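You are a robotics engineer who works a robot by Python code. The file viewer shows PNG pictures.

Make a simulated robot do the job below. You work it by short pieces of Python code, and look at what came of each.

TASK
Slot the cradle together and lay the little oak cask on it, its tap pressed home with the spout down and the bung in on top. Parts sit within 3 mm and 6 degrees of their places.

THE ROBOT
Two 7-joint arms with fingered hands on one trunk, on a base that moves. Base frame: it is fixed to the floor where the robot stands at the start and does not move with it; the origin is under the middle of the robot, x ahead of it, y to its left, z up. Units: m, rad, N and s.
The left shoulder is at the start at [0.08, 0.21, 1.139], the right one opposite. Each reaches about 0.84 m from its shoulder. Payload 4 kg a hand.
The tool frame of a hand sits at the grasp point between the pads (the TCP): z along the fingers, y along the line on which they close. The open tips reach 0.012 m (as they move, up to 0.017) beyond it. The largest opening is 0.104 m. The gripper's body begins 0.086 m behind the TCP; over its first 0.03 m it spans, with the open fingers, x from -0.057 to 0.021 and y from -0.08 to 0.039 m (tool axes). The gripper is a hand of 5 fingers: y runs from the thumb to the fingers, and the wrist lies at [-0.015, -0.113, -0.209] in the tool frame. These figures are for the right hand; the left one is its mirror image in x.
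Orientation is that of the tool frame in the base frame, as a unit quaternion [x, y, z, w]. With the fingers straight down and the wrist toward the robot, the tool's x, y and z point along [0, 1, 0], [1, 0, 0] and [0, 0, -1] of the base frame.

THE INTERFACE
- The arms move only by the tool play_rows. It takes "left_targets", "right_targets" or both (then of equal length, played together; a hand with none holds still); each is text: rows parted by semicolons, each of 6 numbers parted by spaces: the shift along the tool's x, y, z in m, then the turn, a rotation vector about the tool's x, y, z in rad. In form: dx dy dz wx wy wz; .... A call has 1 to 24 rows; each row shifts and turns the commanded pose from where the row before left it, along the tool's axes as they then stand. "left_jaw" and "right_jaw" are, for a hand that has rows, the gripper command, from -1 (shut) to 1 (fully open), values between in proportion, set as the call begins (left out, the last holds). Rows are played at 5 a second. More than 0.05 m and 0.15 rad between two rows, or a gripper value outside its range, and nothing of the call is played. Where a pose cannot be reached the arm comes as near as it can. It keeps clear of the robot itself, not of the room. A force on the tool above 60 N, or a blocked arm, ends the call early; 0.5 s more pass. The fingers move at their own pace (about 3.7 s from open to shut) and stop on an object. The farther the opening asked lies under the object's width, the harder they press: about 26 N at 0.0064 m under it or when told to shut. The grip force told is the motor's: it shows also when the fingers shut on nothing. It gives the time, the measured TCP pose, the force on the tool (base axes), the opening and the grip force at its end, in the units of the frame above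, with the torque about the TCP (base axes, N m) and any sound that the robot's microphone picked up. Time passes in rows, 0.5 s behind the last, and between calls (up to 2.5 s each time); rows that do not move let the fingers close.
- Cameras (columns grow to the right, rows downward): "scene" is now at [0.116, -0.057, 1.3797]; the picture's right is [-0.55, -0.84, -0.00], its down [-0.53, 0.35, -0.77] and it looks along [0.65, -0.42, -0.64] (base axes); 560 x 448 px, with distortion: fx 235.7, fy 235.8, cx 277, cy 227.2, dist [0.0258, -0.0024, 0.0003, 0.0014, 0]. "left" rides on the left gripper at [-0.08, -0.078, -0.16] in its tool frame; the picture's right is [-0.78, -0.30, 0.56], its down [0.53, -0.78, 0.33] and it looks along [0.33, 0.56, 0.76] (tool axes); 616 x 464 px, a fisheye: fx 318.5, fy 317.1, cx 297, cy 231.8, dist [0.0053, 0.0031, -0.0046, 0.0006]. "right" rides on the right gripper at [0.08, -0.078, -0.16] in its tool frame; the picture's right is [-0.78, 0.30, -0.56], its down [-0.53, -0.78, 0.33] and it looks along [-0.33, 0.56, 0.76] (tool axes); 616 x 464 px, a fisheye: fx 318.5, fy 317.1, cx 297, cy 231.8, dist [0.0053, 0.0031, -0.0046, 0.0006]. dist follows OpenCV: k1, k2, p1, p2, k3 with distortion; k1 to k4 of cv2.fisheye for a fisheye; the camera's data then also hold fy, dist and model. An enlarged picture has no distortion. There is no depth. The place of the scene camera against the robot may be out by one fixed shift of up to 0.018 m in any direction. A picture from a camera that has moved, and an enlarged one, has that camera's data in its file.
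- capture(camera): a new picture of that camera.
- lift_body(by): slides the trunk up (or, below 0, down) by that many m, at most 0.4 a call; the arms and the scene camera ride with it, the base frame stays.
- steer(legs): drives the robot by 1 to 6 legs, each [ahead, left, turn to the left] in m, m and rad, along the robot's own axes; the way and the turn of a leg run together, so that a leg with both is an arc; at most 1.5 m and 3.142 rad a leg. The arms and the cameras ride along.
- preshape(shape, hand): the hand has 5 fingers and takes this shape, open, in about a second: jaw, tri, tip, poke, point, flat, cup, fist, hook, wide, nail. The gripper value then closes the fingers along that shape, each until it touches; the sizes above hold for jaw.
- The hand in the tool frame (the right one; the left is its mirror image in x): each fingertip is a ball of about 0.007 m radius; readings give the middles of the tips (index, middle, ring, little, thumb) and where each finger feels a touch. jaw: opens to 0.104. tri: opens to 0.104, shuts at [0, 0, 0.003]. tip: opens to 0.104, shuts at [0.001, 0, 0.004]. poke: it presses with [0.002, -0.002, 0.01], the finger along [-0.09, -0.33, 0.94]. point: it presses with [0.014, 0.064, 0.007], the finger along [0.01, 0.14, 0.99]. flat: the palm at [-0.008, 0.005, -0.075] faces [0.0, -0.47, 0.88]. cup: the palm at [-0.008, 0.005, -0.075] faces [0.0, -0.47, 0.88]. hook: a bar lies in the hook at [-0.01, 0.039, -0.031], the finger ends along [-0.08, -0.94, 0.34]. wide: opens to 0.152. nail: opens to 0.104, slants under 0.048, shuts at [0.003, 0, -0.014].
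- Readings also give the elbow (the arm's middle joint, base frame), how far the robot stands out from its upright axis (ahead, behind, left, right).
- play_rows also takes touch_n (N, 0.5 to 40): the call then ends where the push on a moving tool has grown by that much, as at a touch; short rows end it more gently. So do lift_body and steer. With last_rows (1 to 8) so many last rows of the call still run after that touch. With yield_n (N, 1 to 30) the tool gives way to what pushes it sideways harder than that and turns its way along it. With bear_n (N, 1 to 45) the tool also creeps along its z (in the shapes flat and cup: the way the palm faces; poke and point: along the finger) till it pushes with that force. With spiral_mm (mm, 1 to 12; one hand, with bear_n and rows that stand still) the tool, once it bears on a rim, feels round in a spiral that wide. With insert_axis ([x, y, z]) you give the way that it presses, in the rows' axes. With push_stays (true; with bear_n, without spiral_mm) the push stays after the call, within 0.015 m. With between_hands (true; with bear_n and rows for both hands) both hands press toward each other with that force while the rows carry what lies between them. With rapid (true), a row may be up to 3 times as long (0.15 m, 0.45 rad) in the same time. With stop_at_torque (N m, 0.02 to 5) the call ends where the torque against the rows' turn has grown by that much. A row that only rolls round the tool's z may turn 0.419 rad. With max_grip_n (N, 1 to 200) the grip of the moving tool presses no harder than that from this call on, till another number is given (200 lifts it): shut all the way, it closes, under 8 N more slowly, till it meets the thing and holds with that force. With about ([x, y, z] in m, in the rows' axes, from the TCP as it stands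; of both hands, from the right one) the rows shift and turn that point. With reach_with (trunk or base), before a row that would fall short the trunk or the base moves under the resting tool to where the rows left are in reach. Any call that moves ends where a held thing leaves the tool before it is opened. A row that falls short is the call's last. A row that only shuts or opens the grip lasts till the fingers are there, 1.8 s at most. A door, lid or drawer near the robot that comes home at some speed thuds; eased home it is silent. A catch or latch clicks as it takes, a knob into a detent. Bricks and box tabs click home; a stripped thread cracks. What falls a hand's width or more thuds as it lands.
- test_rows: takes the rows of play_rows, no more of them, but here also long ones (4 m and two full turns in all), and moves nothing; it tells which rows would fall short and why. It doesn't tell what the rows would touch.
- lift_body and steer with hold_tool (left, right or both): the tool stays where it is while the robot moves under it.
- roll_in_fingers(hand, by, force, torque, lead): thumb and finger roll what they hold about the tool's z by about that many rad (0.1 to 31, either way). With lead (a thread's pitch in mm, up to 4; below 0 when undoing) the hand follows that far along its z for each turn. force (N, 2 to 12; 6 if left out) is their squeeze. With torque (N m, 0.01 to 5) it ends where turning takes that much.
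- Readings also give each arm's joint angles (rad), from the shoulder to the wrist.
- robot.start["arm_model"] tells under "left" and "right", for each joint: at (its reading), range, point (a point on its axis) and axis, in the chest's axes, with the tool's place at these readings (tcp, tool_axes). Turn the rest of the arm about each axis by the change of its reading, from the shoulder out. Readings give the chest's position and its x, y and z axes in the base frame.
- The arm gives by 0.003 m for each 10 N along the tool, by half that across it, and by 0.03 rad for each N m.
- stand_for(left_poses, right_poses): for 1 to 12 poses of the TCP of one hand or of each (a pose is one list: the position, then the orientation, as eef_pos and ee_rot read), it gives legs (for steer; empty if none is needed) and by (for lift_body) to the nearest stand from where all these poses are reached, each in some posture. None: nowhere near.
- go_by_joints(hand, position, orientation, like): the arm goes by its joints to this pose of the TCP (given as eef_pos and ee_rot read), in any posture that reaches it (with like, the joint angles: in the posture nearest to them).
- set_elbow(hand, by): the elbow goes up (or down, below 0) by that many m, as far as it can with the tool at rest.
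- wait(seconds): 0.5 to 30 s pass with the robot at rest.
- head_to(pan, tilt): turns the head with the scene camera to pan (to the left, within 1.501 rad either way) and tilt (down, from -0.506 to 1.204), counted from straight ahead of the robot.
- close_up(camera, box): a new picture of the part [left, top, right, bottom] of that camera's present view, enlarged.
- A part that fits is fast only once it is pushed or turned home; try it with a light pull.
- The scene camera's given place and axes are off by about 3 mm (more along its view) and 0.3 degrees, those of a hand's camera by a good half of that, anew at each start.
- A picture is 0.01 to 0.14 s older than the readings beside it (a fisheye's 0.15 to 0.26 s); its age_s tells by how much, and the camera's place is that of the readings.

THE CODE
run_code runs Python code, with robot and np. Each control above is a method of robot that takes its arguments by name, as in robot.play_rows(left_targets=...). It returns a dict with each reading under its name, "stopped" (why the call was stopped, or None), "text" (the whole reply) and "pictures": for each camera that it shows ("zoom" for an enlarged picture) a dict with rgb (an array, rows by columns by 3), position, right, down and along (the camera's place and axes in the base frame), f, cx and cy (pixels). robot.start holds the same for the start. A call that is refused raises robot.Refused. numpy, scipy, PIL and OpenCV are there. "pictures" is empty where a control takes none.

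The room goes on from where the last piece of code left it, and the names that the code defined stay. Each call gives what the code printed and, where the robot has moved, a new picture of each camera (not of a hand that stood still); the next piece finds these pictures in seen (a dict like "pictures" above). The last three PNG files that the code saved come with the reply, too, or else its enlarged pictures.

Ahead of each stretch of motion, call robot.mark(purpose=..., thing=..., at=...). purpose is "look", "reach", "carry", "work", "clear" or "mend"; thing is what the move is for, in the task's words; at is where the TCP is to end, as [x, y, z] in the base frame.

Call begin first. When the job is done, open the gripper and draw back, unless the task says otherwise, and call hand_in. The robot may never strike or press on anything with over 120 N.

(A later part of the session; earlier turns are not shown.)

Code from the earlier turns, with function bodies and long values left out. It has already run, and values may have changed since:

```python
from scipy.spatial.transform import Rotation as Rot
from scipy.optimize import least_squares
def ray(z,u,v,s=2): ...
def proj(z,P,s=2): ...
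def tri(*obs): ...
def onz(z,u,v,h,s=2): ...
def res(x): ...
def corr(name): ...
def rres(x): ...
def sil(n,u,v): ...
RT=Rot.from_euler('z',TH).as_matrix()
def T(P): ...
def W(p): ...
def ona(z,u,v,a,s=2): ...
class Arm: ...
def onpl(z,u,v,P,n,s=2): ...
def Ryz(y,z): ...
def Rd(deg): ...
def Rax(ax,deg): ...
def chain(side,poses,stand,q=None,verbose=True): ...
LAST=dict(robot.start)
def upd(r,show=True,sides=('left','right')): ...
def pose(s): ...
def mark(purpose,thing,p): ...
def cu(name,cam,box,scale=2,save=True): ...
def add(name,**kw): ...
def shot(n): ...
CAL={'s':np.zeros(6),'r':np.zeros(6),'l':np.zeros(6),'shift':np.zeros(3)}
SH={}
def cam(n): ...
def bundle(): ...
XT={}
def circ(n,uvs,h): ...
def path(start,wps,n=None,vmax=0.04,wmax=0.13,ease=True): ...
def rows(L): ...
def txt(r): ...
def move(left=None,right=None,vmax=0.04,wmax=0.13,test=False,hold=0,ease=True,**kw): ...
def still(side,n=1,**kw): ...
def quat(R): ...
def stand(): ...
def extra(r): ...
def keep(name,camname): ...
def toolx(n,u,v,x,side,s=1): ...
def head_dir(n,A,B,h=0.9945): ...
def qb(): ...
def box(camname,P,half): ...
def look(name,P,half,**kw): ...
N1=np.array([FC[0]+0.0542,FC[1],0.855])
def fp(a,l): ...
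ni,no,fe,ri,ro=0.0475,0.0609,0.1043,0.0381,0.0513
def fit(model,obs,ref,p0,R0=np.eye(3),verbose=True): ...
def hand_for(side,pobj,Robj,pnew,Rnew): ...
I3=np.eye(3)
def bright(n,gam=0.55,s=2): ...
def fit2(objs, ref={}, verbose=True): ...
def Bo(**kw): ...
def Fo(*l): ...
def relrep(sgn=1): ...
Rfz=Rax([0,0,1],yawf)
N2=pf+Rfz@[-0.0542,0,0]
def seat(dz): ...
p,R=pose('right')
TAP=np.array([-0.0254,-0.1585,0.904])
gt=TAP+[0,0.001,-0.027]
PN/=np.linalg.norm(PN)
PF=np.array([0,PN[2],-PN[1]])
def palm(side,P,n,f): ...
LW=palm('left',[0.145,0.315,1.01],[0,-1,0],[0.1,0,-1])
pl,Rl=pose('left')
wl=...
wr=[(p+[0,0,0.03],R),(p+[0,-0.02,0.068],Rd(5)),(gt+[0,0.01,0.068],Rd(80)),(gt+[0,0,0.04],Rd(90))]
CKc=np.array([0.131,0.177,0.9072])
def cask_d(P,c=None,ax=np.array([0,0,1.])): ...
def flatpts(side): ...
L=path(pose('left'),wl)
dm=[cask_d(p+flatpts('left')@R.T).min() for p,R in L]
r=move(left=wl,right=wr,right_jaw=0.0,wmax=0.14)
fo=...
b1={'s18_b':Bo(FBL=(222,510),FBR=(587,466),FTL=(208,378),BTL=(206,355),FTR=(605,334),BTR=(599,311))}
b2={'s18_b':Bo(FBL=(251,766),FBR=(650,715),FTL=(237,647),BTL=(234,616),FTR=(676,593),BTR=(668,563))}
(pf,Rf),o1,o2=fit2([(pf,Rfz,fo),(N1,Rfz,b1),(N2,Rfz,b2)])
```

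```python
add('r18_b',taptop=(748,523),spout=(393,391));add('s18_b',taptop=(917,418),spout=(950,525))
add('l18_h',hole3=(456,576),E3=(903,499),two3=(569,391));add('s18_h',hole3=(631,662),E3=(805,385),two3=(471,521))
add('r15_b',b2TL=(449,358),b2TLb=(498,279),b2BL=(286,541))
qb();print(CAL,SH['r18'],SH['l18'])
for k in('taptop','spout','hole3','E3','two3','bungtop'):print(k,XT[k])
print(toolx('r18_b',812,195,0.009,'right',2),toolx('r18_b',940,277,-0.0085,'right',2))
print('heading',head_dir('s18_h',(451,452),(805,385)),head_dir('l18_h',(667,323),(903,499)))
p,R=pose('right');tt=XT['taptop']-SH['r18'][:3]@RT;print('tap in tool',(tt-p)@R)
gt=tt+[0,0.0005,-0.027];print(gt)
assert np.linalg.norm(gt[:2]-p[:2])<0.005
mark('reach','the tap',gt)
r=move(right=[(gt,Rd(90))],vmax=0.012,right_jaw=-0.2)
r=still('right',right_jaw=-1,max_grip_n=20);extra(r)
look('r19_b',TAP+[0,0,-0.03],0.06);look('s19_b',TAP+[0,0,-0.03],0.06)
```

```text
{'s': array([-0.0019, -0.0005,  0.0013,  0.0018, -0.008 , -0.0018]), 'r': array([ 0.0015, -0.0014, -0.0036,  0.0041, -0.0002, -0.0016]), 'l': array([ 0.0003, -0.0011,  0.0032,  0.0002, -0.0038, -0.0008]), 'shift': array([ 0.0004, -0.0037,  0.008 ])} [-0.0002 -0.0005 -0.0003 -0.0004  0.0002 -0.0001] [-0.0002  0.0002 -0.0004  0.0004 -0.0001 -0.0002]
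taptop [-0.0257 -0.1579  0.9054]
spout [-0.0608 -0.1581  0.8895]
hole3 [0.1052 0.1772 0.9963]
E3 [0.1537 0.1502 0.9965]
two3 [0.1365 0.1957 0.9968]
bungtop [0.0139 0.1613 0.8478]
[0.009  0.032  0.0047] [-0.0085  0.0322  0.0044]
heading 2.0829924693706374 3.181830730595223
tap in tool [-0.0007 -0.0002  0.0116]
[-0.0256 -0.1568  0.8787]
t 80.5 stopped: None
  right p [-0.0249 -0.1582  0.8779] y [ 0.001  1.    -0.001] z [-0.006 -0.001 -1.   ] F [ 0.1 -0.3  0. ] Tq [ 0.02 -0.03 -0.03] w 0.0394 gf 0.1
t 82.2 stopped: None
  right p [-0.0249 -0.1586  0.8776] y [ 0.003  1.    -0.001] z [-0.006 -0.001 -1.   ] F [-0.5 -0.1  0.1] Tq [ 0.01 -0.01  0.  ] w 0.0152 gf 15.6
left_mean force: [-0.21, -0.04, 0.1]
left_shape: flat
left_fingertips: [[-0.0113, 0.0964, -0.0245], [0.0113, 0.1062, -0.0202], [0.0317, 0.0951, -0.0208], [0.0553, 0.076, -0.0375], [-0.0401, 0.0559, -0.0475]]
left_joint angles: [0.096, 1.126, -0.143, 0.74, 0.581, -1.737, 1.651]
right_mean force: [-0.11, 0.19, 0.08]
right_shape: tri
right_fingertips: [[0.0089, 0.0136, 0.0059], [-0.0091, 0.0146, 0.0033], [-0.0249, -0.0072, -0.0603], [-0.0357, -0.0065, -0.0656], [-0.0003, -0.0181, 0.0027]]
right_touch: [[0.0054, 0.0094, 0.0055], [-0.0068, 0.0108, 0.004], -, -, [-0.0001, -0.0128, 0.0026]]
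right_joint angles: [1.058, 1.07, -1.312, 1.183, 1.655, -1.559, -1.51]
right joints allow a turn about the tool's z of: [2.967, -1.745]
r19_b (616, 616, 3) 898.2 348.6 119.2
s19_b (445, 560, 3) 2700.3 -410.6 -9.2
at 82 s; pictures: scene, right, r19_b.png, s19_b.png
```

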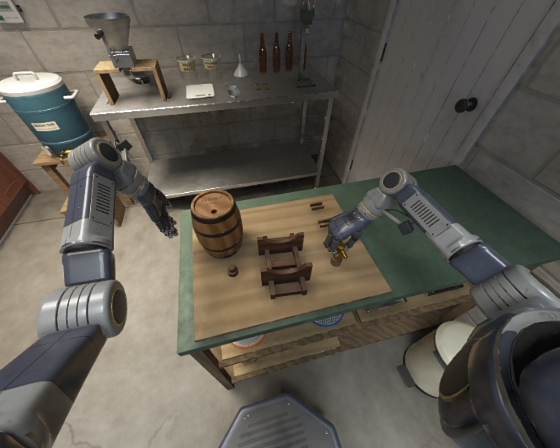

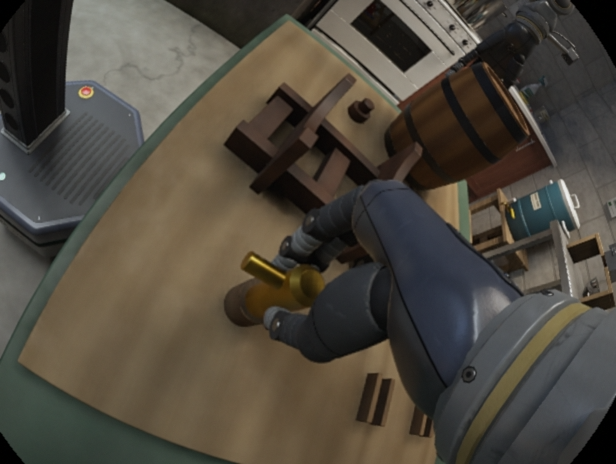

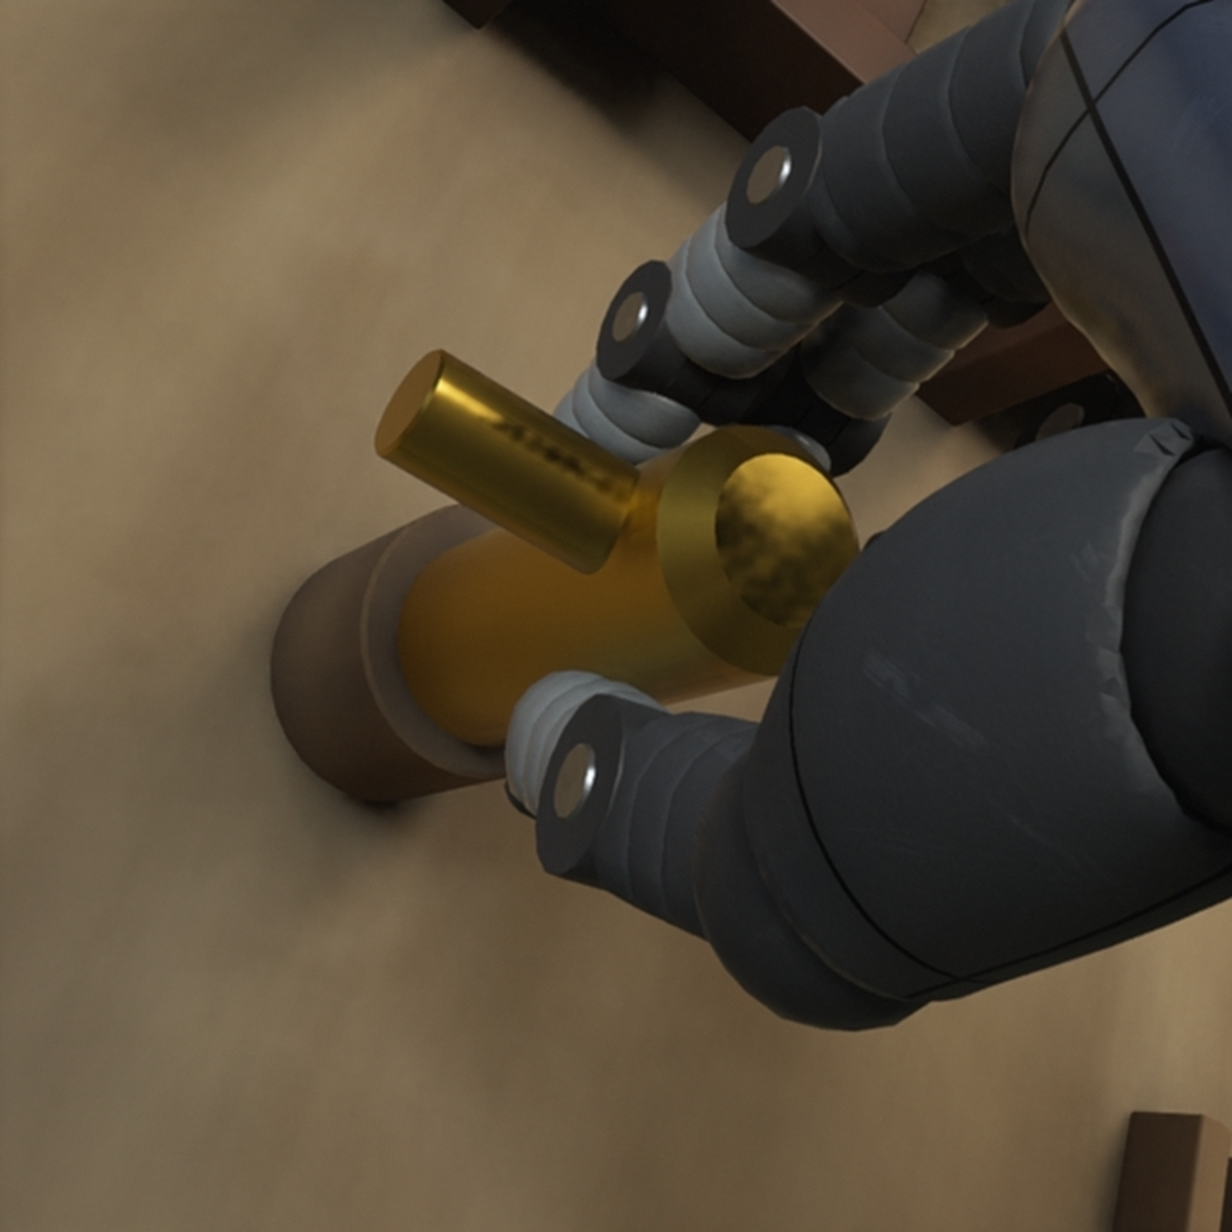

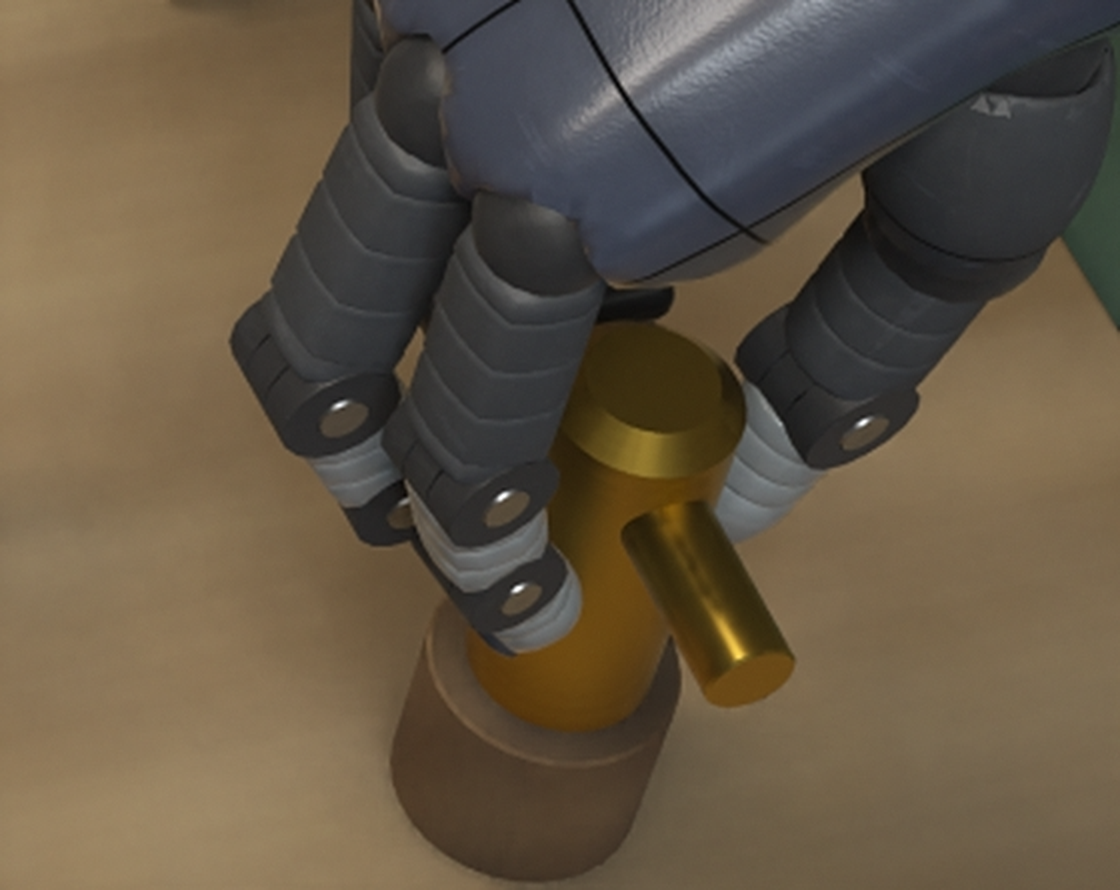

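```python
p,R=pose('right');H=XT['hole3'].copy()
tg,Rt=hand_for('right',np.array([tt[0],tt[1]-0.001,0.8425]),I3,H,Rax([0,0,1],2.5))
mark('carry','the tap',tg)
wr=[(p+[0,0,0.012],R),(p+[0,0,0.04],R),(p+[0.03,0.07,0.15],R),([tg[0]-0.02,tg[1]-0.09,1.088],Rt),([tg[0],tg[1]-0.01,1.084],Rt),([tg[0],tg[1],1.07],Rt)]
L=path(pose('right'),wr,vmax=0.026);print(np.round([cask_d(q+[0,0,-0.065])[0] for q,_ in L],3))
rt=move(right=wr,vmax=0.026,test=True)
assert 'every row' in rt['text']
r=move(right=wr,vmax=0.026,hold=2);extra(r)
look('l20_h',H+[0,0,0.035],0.06);look('s20_h',H+[0,0,0.035],0.055);look('r20_h',H+[0,0,0.05],0.06)
```

```text
[0.312 0.308 0.303 0.296 0.283 0.267 0.25  0.233 0.217 0.198 0.178 0.156 0.131 0.106 0.081 0.057 0.035 0.02  0.019 0.013 0.003]
20 every row is in reach
right fingertips at the last pose, as now bent (base frame): [[0.812, -0.311, 1.065], [0.828, -0.316, 1.066], [0.839, -0.34, 1.13], [0.849, -0.343, 1.136], [0.812, -0.344, 1.067]]
t 87.7 stopped: None
  right p [0.1031 0.1809 1.0697] y [-0.047  0.999 -0.008] z [-0.002 -0.009 -1.   ] F [ 0.1  0.  -1.3] Tq [-0.01 -0.01  0.01] w 0.0145 gf 20.0
left_mean force: [-0.13, -0.07, 0.17]
left_shape: flat
left_fingertips: [[-0.0113, 0.0964, -0.0245], [0.0113, 0.1062, -0.0202], [0.0317, 0.0951, -0.0208], [0.0553, 0.076, -0.0375], [-0.0401, 0.0559, -0.0475]]
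left_joint angles: [0.096, 1.122, -0.143, 0.747, 0.581, -1.738, 1.651]
right_mean force: [0.13, 0.21, -1.36]
right_shape: tri
right_fingertips: [[0.008, 0.0143, 0.0046], [-0.0096, 0.0136, 0.0036], [-0.0247, -0.0051, -0.0666], [-0.0369, -0.0051, -0.0704], [0.0002, -0.0169, 0.0028]]
right_touch: [[0.0067, 0.01, 0.0043], [-0.0072, 0.0096, 0.0037], -, -, [0.0001, -0.0127, 0.003]]
right_joint angles: [0.031, 1.569, -1.175, 0.593, 1.796, -1.473, -1.058]
right joints allow a turn about the tool's z of: [2.793, -0.175]
l20_h (616, 616, 3) 941.8 250.6 -312.0
s20_h (445, 560, 3) 2630.2 1037.4 547.6
r20_h (616, 616, 3) 960.1 403.5 62.4
at 88 s; pictures: scene, right, l20_h.png, s20_h.png, r20_h.png
```

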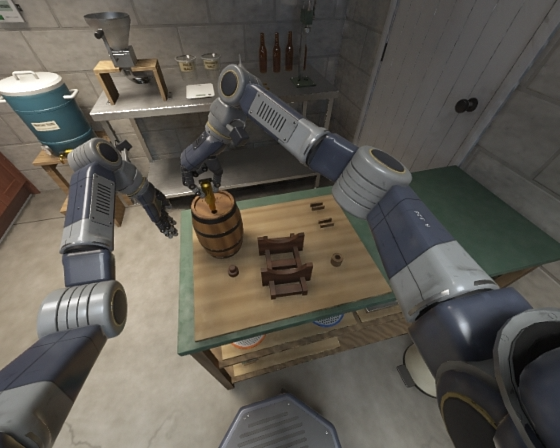

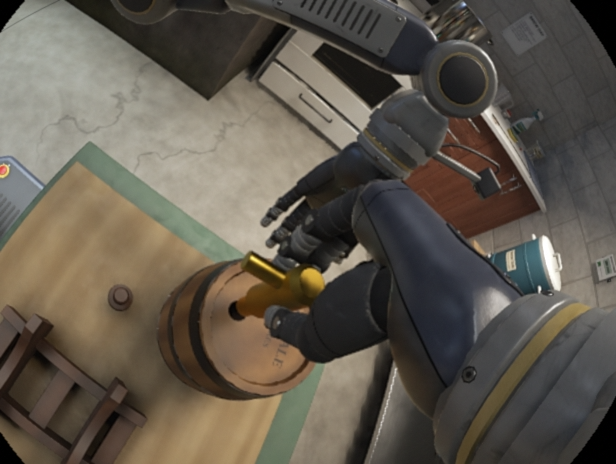

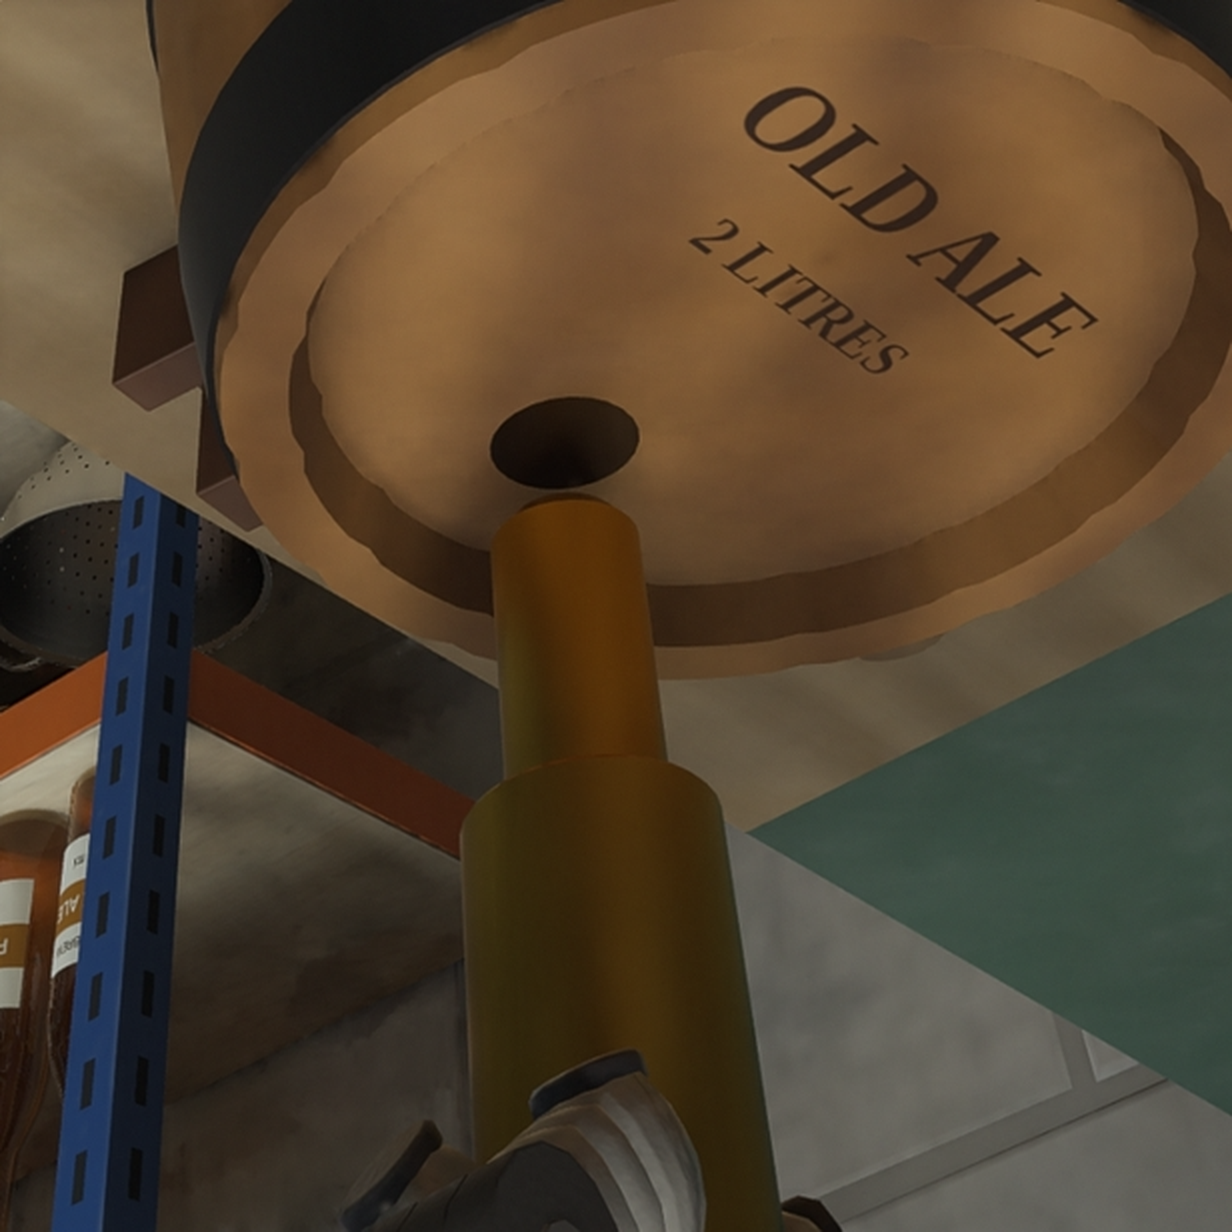

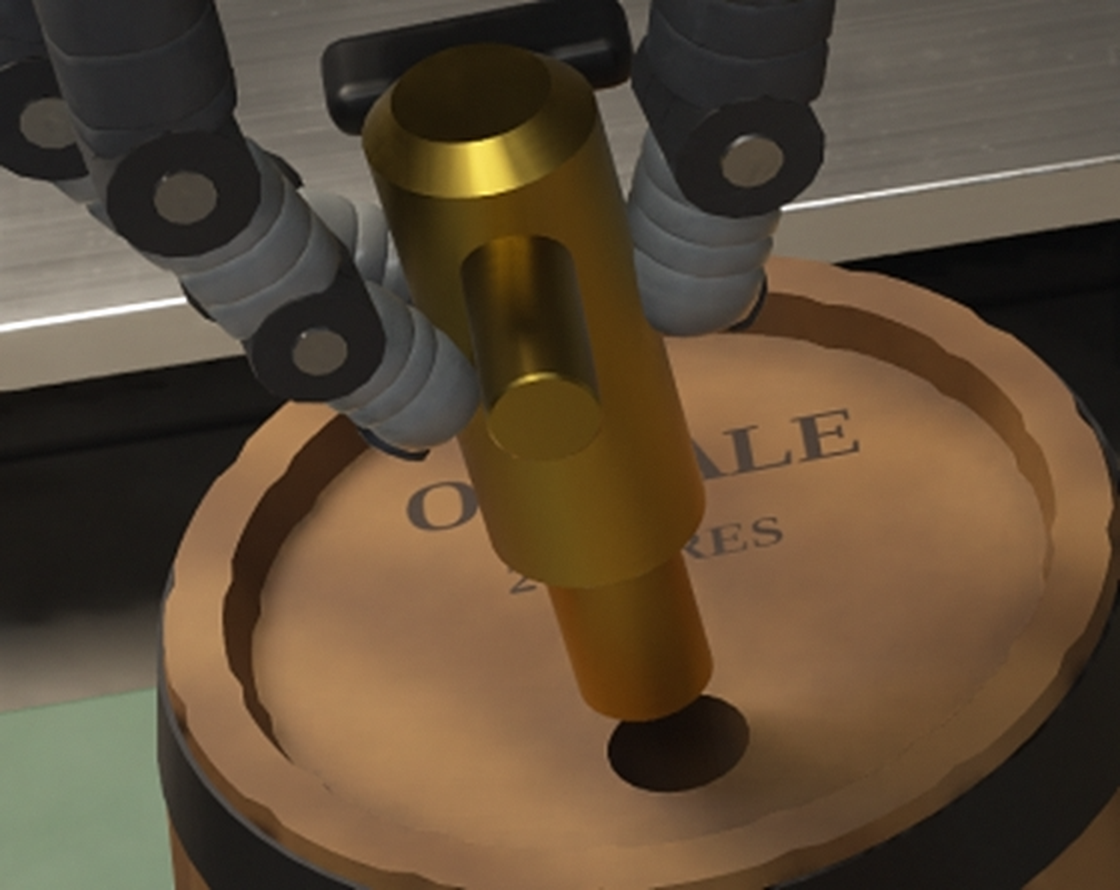

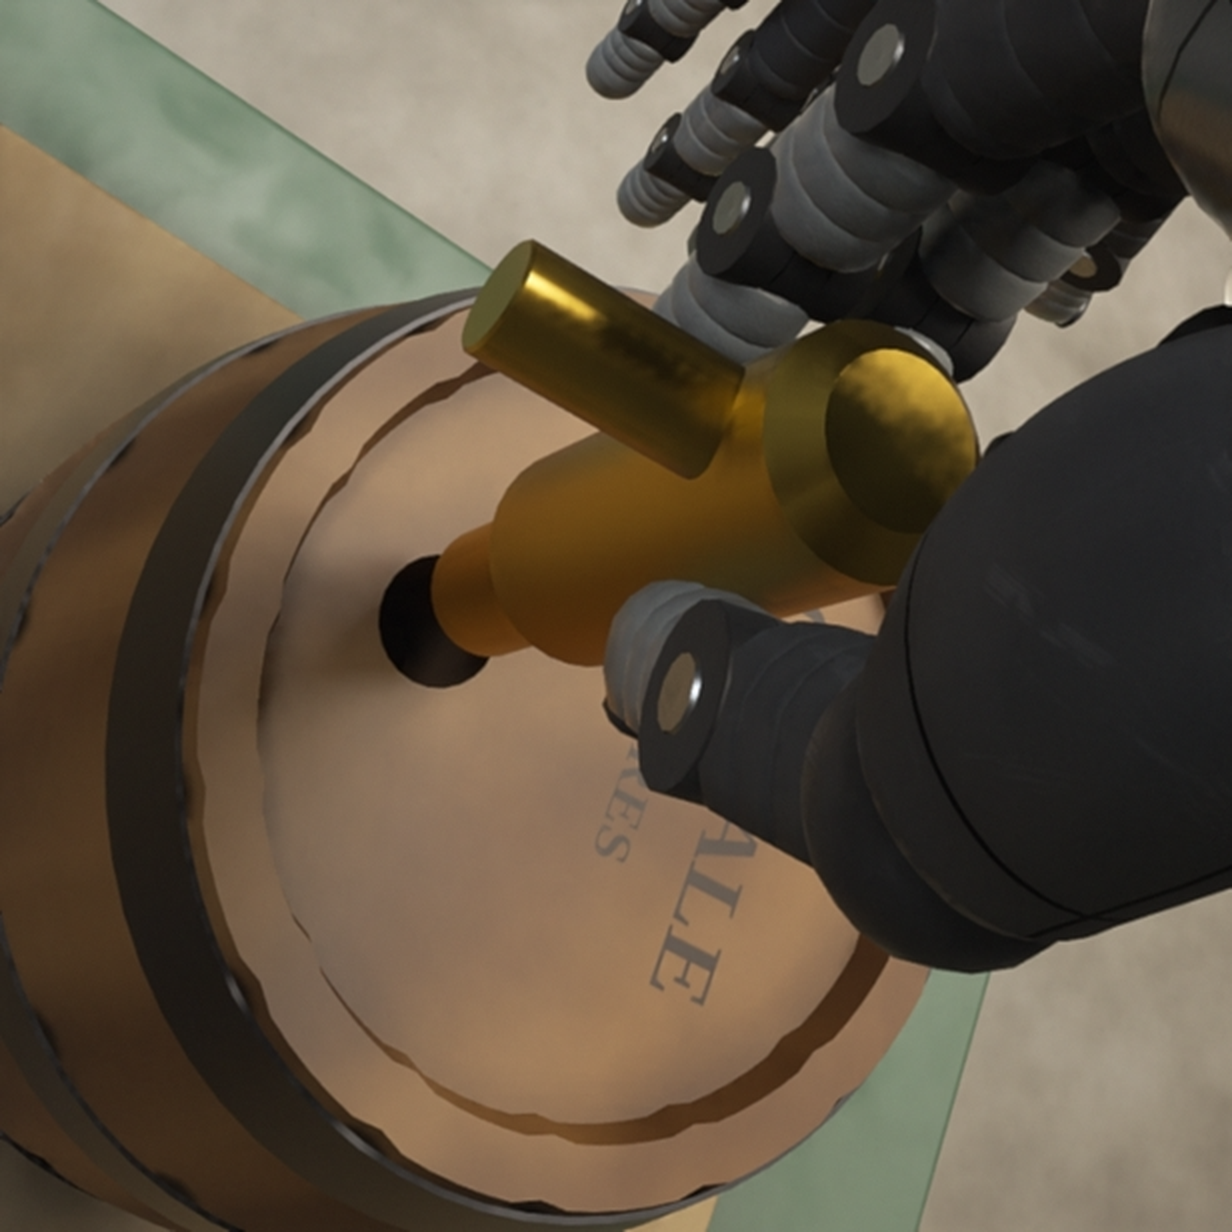

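```python
def cylfit(sil,ptsobs,ref,p0,R0,rad0):
    names=sorted(set(sil)|set(ptsobs)|set(ref));nr=len(rad0);m=6+nr
    def f(x):
        out=[];R=Rot.from_rotvec(x[3:6]).as_matrix()@R0;p=p0+x[:3]
        for i,n in enumerate(names):
            z=cam(n);e=x[m+6*i:m+6+6*i];z['position']=z['position']+e[:3];Q=Rot.from_rotvec(e[3:])
            for a in('right','down','along'): z[a]=Q.apply(z[a])
            for j,u,v in sil.get(n,[]):
                o,d=ray(z,u,v);o=T(o);d=d@RT;c=np.cross(d,R[:,2]);c/=np.linalg.norm(c)
                out.append((abs((o-p)@c)-rad0[j]-x[6+j])/0.00015)
            for P,uv in ptsobs.get(n,[]): out+=list((proj(z,W(p+R@np.array(P)))[0]-uv)/2)
            for P,uv in ref.get(n,[]): out+=list((proj(z,W(P))[0]-uv)/1.5)
            out+=list(e/np.array([.001]*3+[.002]*3))
        return np.r_[out,x[6:m]/0.001,x[:6]/np.array([.02]*3+[.3]*3)]
    s=least_squares(f,np.zeros(m+6*len(names)),x_scale=0.001)
    print('pos',p0+s.x[:3],'rot',np.degrees(s.x[3:6]).round(2),'r',rad0+s.x[6:m],'rms',np.sqrt(np.mean(s.fun**2)).round(2),np.abs(s.fun).max().round(2),'\n',(s.x[m:].reshape(-1,6)*1000).round(1))
    return p0+s.x[:3],Rot.from_rotvec(s.x[3:6]).as_matrix()@R0
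sil={'l20_h':[(0,491,555),(0,503,775),(0,640,540),(0,666,755),(1,461,840),(1,475,1160),(1,722,810),(1,779,1200)],
's20_h':[(0,549,590),(0,577,680),(0,682,552),(0,711,660),(1,365,160),(1,488,540),(1,598,115),(1,705,490)],'r20_h':[(0,475,530),(0,510,652)]}
TT=(0,0,0.0615);TS=(-0.0352,0,0.0456)
po={'s20_h':[(TT,(471,92)),(TS,(545,417))],'r20_h':[(TT,(901,440)),(TS,(497,297))]}
ref={'l20_h':[(H,(565,442)),(XT['E3'],(1053,358)),(XT['two3'],(688,241))],'s20_h':[(H,(678,742)),(XT['E3'],(860,451)),(XT['two3'],(510,594))],'r20_h':[(H,(436,621)),(XT['E3'],(704,1006))]}
pt,Rtp=cylfit(sil,po,ref,H+[0,0,0.038],I3,np.array([0.0077,0.0123]))
print('tip rel',pt+Rtp@[0,0,-0.027]-H)
```

```text
pos [0.1039 0.1785 1.0343] rot [-0.35 -0.02  3.71] r [0.0079 0.0125] rms 3.1 16.69 
 [[  0.2  -0.7  -1.3   2.    0.    0.1]
 [  3.9   0.2  -5.1   4.9   9.6 -11.4]
 [ -0.4   0.1  -1.5   0.9  -2.6  -0.2]]
tip rel [-0.0013  0.0011  0.011 ]
at 88 s; pictures: none, as the robot has not moved
```

```python
ref['r20_h'][1]=(XT['E3'],(650,987))
pt,Rtp=cylfit(sil,po,ref,H+[0,0,0.038],I3,np.array([0.0077,0.0123]))
d=pt+Rtp@[0,0,-0.027]-H;print('tip rel',d);assert np.linalg.norm(d[:2])<0.003
Rh=Rax([0,0,1],2.4)
w1=hand_for('right',pt,Rtp,H+[0,0,0.031],Rh);w2=hand_for('right',pt,Rtp,H+[0,0,-0.004],Rh)
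ZHOME=w2[0][2]+0.004;print('home z',ZHOME)
mark('work','the tap',w2[0]+[0,0,0.004])
r=move(right=[w1,w2],vmax=0.0035,wmax=0.02,touch_n=8,max_grip_n=200);extra(r)
look('l21_h',H+[0,0,0.025],0.06);look('s21_h',H+[0,0,0.035],0.055);look('r21_h',H+[0,0,0.035],0.06)
```

```text
pos [0.1046 0.1788 1.0357] rot [-0.58 -0.42  3.69] r [0.0079 0.0125] rms 0.99 2.39 
 [[-0.3 -1.3 -1.8  1.8  0.3  1.2]
 [ 0.5 -1.3  0.4  0.3 -4.8 -0.6]
 [ 0.1  1.   1.3 -1.   1.   0.2]]
tip rel [-0.0004  0.0013  0.0124]
home z 1.03035862341297
t 91.3 stopped: stopped in row 14 (right hand): the force on the tool changed by as much as was asked; the commanded pose now lies on the row's line, as far along as the tool got
  right p [0.1026 0.178  1.0324] y [-0.023  1.     0.007] z [-0.009  0.006 -1.   ] F [-0.9  0.1  0.8] Tq [0.07 0.02 0.09] w 0.0121 gf 25.6
left_shape: flat
left_fingertips: [[-0.0113, 0.0964, -0.0245], [0.0113, 0.1062, -0.0202], [0.0317, 0.0951, -0.0208], [0.0553, 0.076, -0.0375], [-0.0401, 0.0559, -0.0475]]
left_joint angles: [0.096, 1.124, -0.143, 0.745, 0.581, -1.738, 1.651]
right_shape: tri
right_fingertips: [[0.0098, 0.0117, 0.0031], [-0.0082, 0.0144, 0.0046], [-0.0247, -0.0051, -0.0666], [-0.0369, -0.0051, -0.0704], [-0.0016, -0.0168, 0.0028]]
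right_touch: [[0.0068, 0.0086, 0.0042], [-0.0057, 0.0109, 0.004], -, -, [-0.0007, -0.0127, 0.0028]]
right_joint angles: [0.058, 1.484, -1.166, 0.639, 1.761, -1.412, -1.058]
right joints allow a turn about the tool's z of: [2.793, -0.349]
heard: snap
stopped in row 14 (right hand): the force on the tool changed by as much as was asked; the commanded pose now lies on the row's line, as far along as the tool got
l21_h (616, 616, 3) 960.8 255.7 -304.3
s21_h (445, 560, 3) 2630.2 1037.4 547.6
r21_h (616, 616, 3) 890.7 323.0 109.9
at 91 s; pictures: scene, right, l21_h.png, s21_h.png, r21_h.png
```

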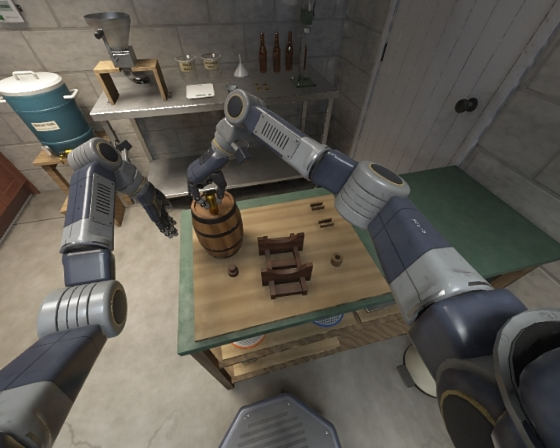

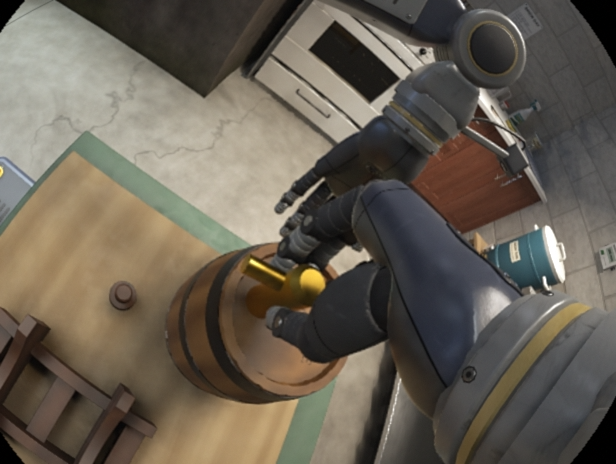

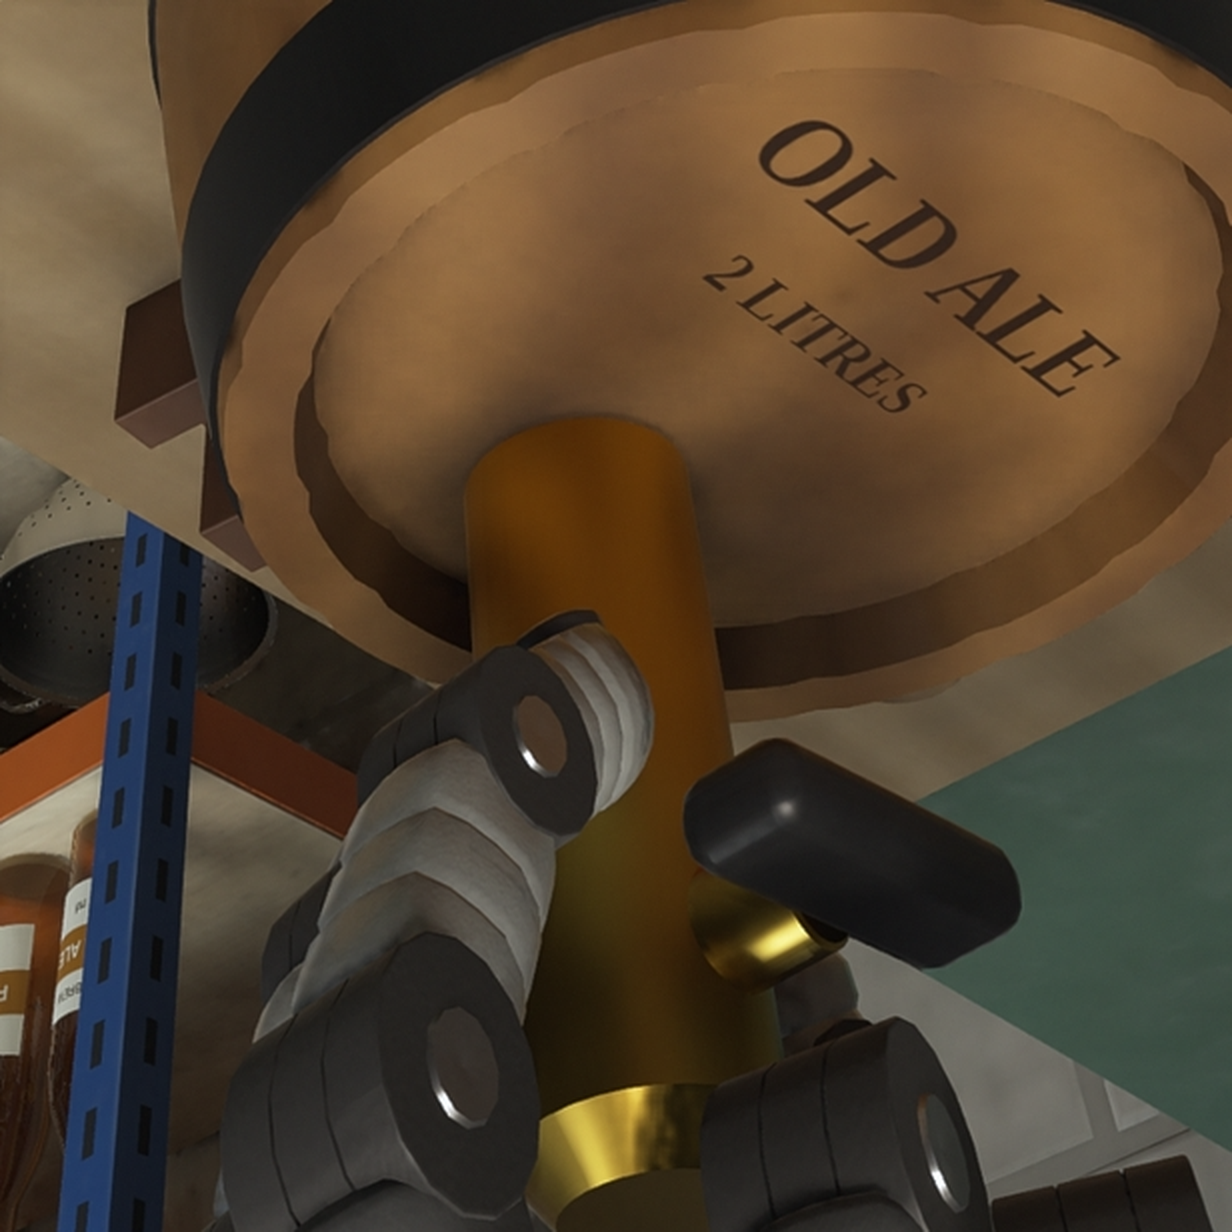

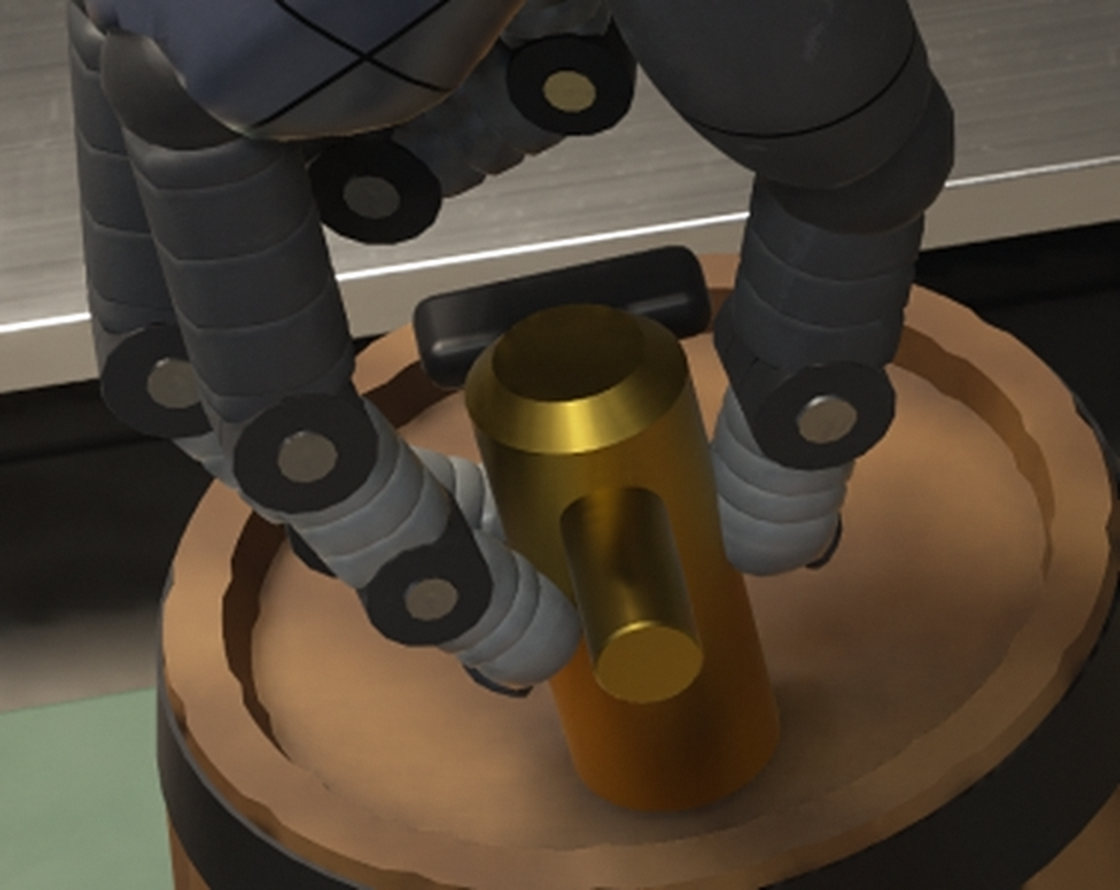

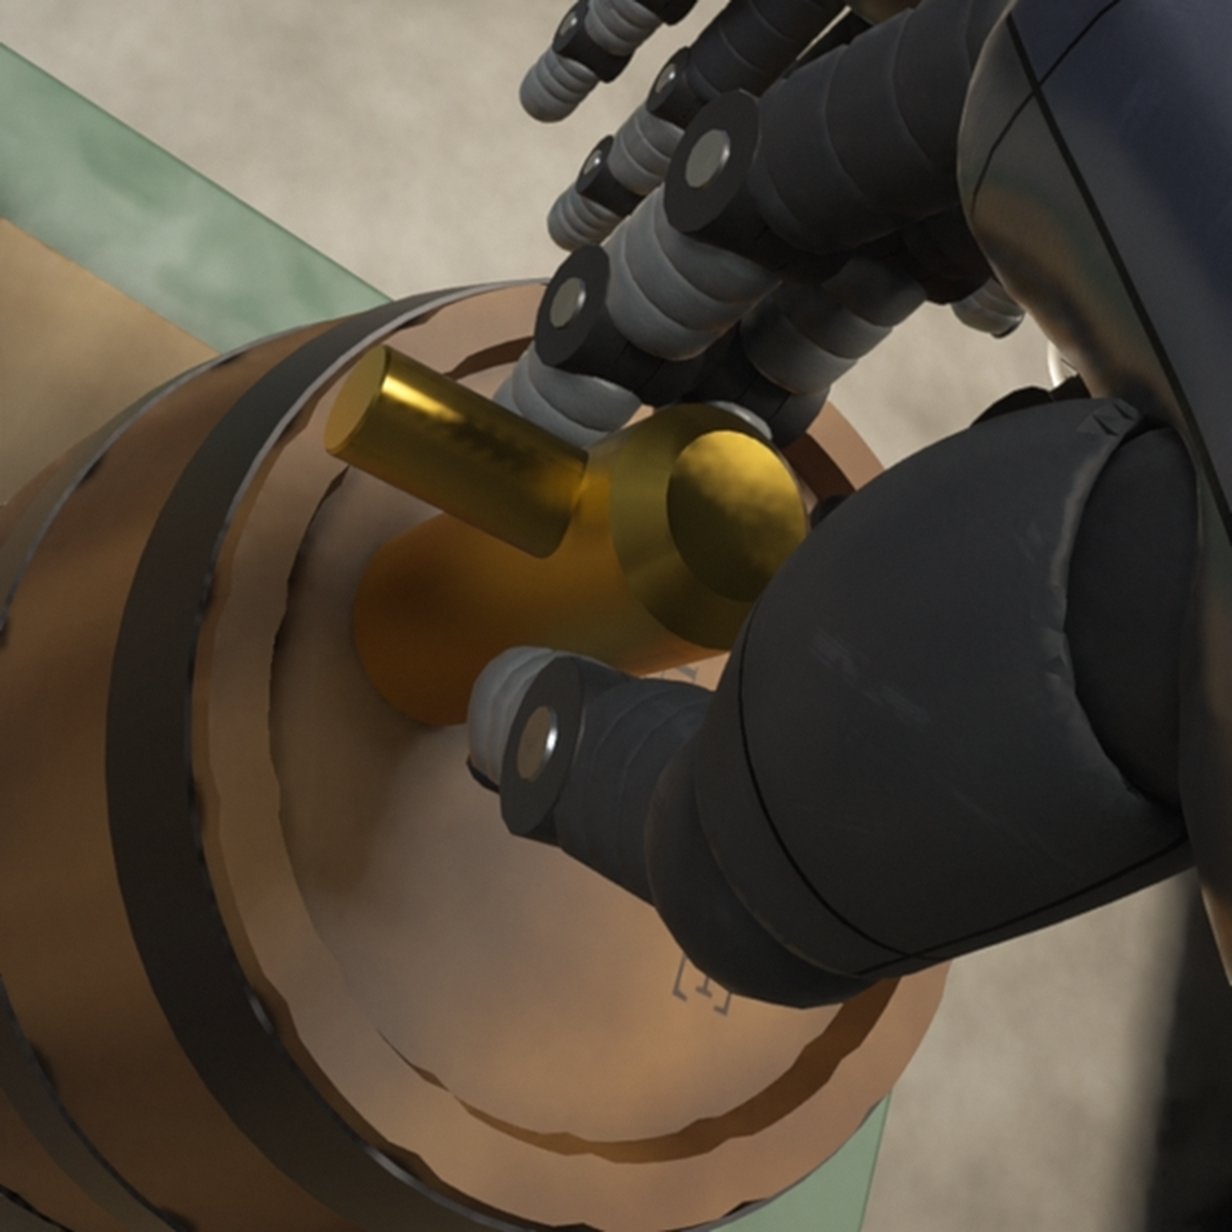

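```python
sil={'l21_h':[(0,465,500),(0,472,650),(0,690,475),(0,731,745)],'s21_h':[(0,467,410),(0,574,765),(0,690,370),(0,778,715)]}
po={'s21_h':[(TT,(568,353)),(TS,(649,662))],'r21_h':[(TT,(736,515)),(TS,(355,400))]}
ref={'l21_h':[(XT['E3'],(1073,397)),(XT['two3'],(702,277))],'s21_h':[(H,(678,742))],'r21_h':[(XT['E3'],(672,996))]}
pt,Rtp=cylfit(sil,po,ref,H,I3,np.array([0.0125]));print(pt-H)
mark('work','the tap',pose('right')[0])
r=upd(robot.play_rows(right_targets=txt([[0,0,0.0025,0,0,0]]*3+[[0]*6])),sides=['right']);print([l for l in r['text'].split('\n') if 'heard' in l])
r=upd(robot.play_rows(right_targets=txt([[0,0,-0.0028,0,0,0]]*4+[[0]*6]*2)),sides=['right']);extra(r)
look('l22_h',H+[0,0,0.025],0.06)
```

```text
pos [0.1054 0.1773 0.9976] rot [ 0.46 -0.66  5.58] r [0.0125] rms 0.78 2.02 
 [[ 0.2 -1.1 -2.   2.6 -0.7  1.1]
 [ 1.4 -1.1  1.2 -2.5 -3.1 -0.9]
 [ 0.3  0.1  0.2  0.8 -0.3  0.4]]
[0.0001 0.     0.0013]
t 92.3 stopped: None
  right p [0.1031 0.1777 1.0306] y [-0.023  1.     0.012] z [-0.004  0.011 -1.   ] F [ 0.3  0.2 13. ] Tq [-0.01  0.03  0.12] w 0.0128 gf 26.1
[]
t 93.6 stopped: None
  right p [0.1019 0.1772 1.0335] y [-0.025  1.     0.007] z [-0.009  0.006 -1.   ] F [ 1.5  2.3 -7.9] Tq [ 0.01 -0.01  0.15] w 0.0122 gf 26.5
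left_mean force: [0.32, -0.09, -0.41]
left_shape: flat
left_fingertips: [[-0.0113, 0.0964, -0.0245], [0.0113, 0.1062, -0.0202], [0.0317, 0.0951, -0.0208], [0.0553, 0.076, -0.0375], [-0.0401, 0.0559, -0.0475]]
left_joint angles: [0.096, 1.122, -0.143, 0.75, 0.581, -1.74, 1.653]
right_mean force: [0.86, 0.69, -6.63]
right_shape: tri
right_fingertips: [[0.0096, 0.0134, 0.0035], [-0.0079, 0.0144, 0.0036], [-0.0247, -0.0051, -0.0666], [-0.0369, -0.0051, -0.0704], [-0.0001, -0.0175, 0.003]]
right_touch: [[0.0069, 0.0099, 0.0031], [-0.0048, 0.0103, 0.0038], -, -, [0.0002, -0.0132, 0.0036]]
right_joint angles: [0.061, 1.484, -1.159, 0.648, 1.752, -1.417, -1.052]
right joints allow a turn about the tool's z of: [2.793, -0.349]
l22_h (616, 616, 3) 961.5 263.5 -304.1
at 94 s; pictures: scene, l22_h.png
```

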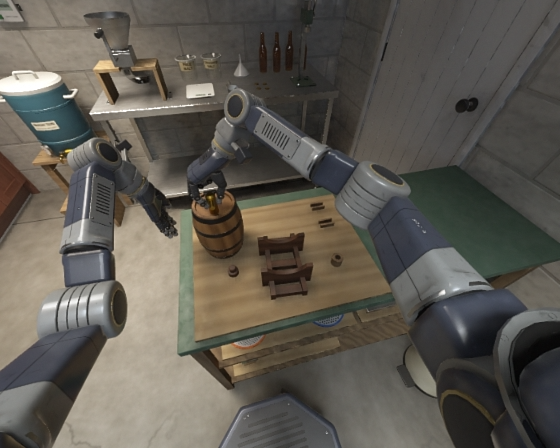

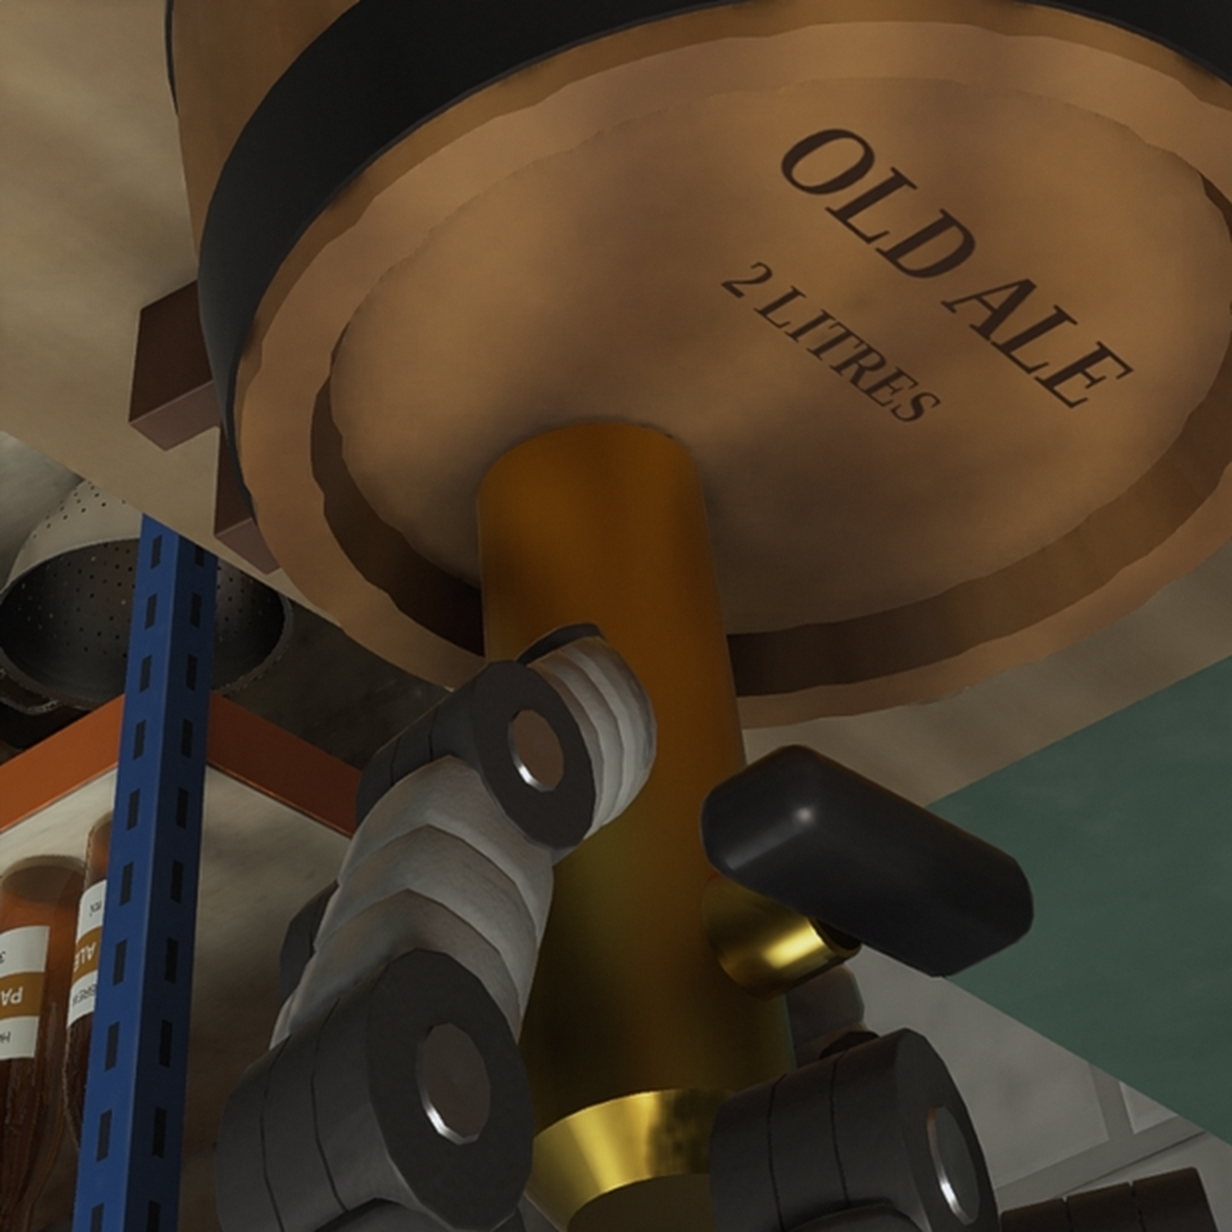

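```python
p,R=pose('right')
mark('clear','the tap',p+[0,0,0.05])
r=upd(robot.play_rows(right_targets=txt([[0,0,0.0017,0,0,0]]*2+[[0]*6]*4),right_jaw=0.1),sides=['right'])
look('l23_h',H+[0,0,0.025],0.07);look('s23_h',H+[0.01,0,0.03],0.06);look('r23_h',H+[0,0,0.03],0.065)
```

```text
t 95.4 stopped: None
  right p [0.1044 0.1785 1.0319] y [-0.021  1.     0.007] z [-0.009  0.006 -1.   ] F [0.3 0.6 0.1] Tq [-0.01 -0.04  0.02] w 0.0573 gf 0.0
l23_h (616, 616, 3) 815.8 271.0 -198.6
s23_h (445, 560, 3) 2391.6 968.7 528.6
r23_h (616, 616, 3) 817.8 338.2 116.5
at 95 s; pictures: scene, right, l23_h.png, s23_h.png, r23_h.png
```

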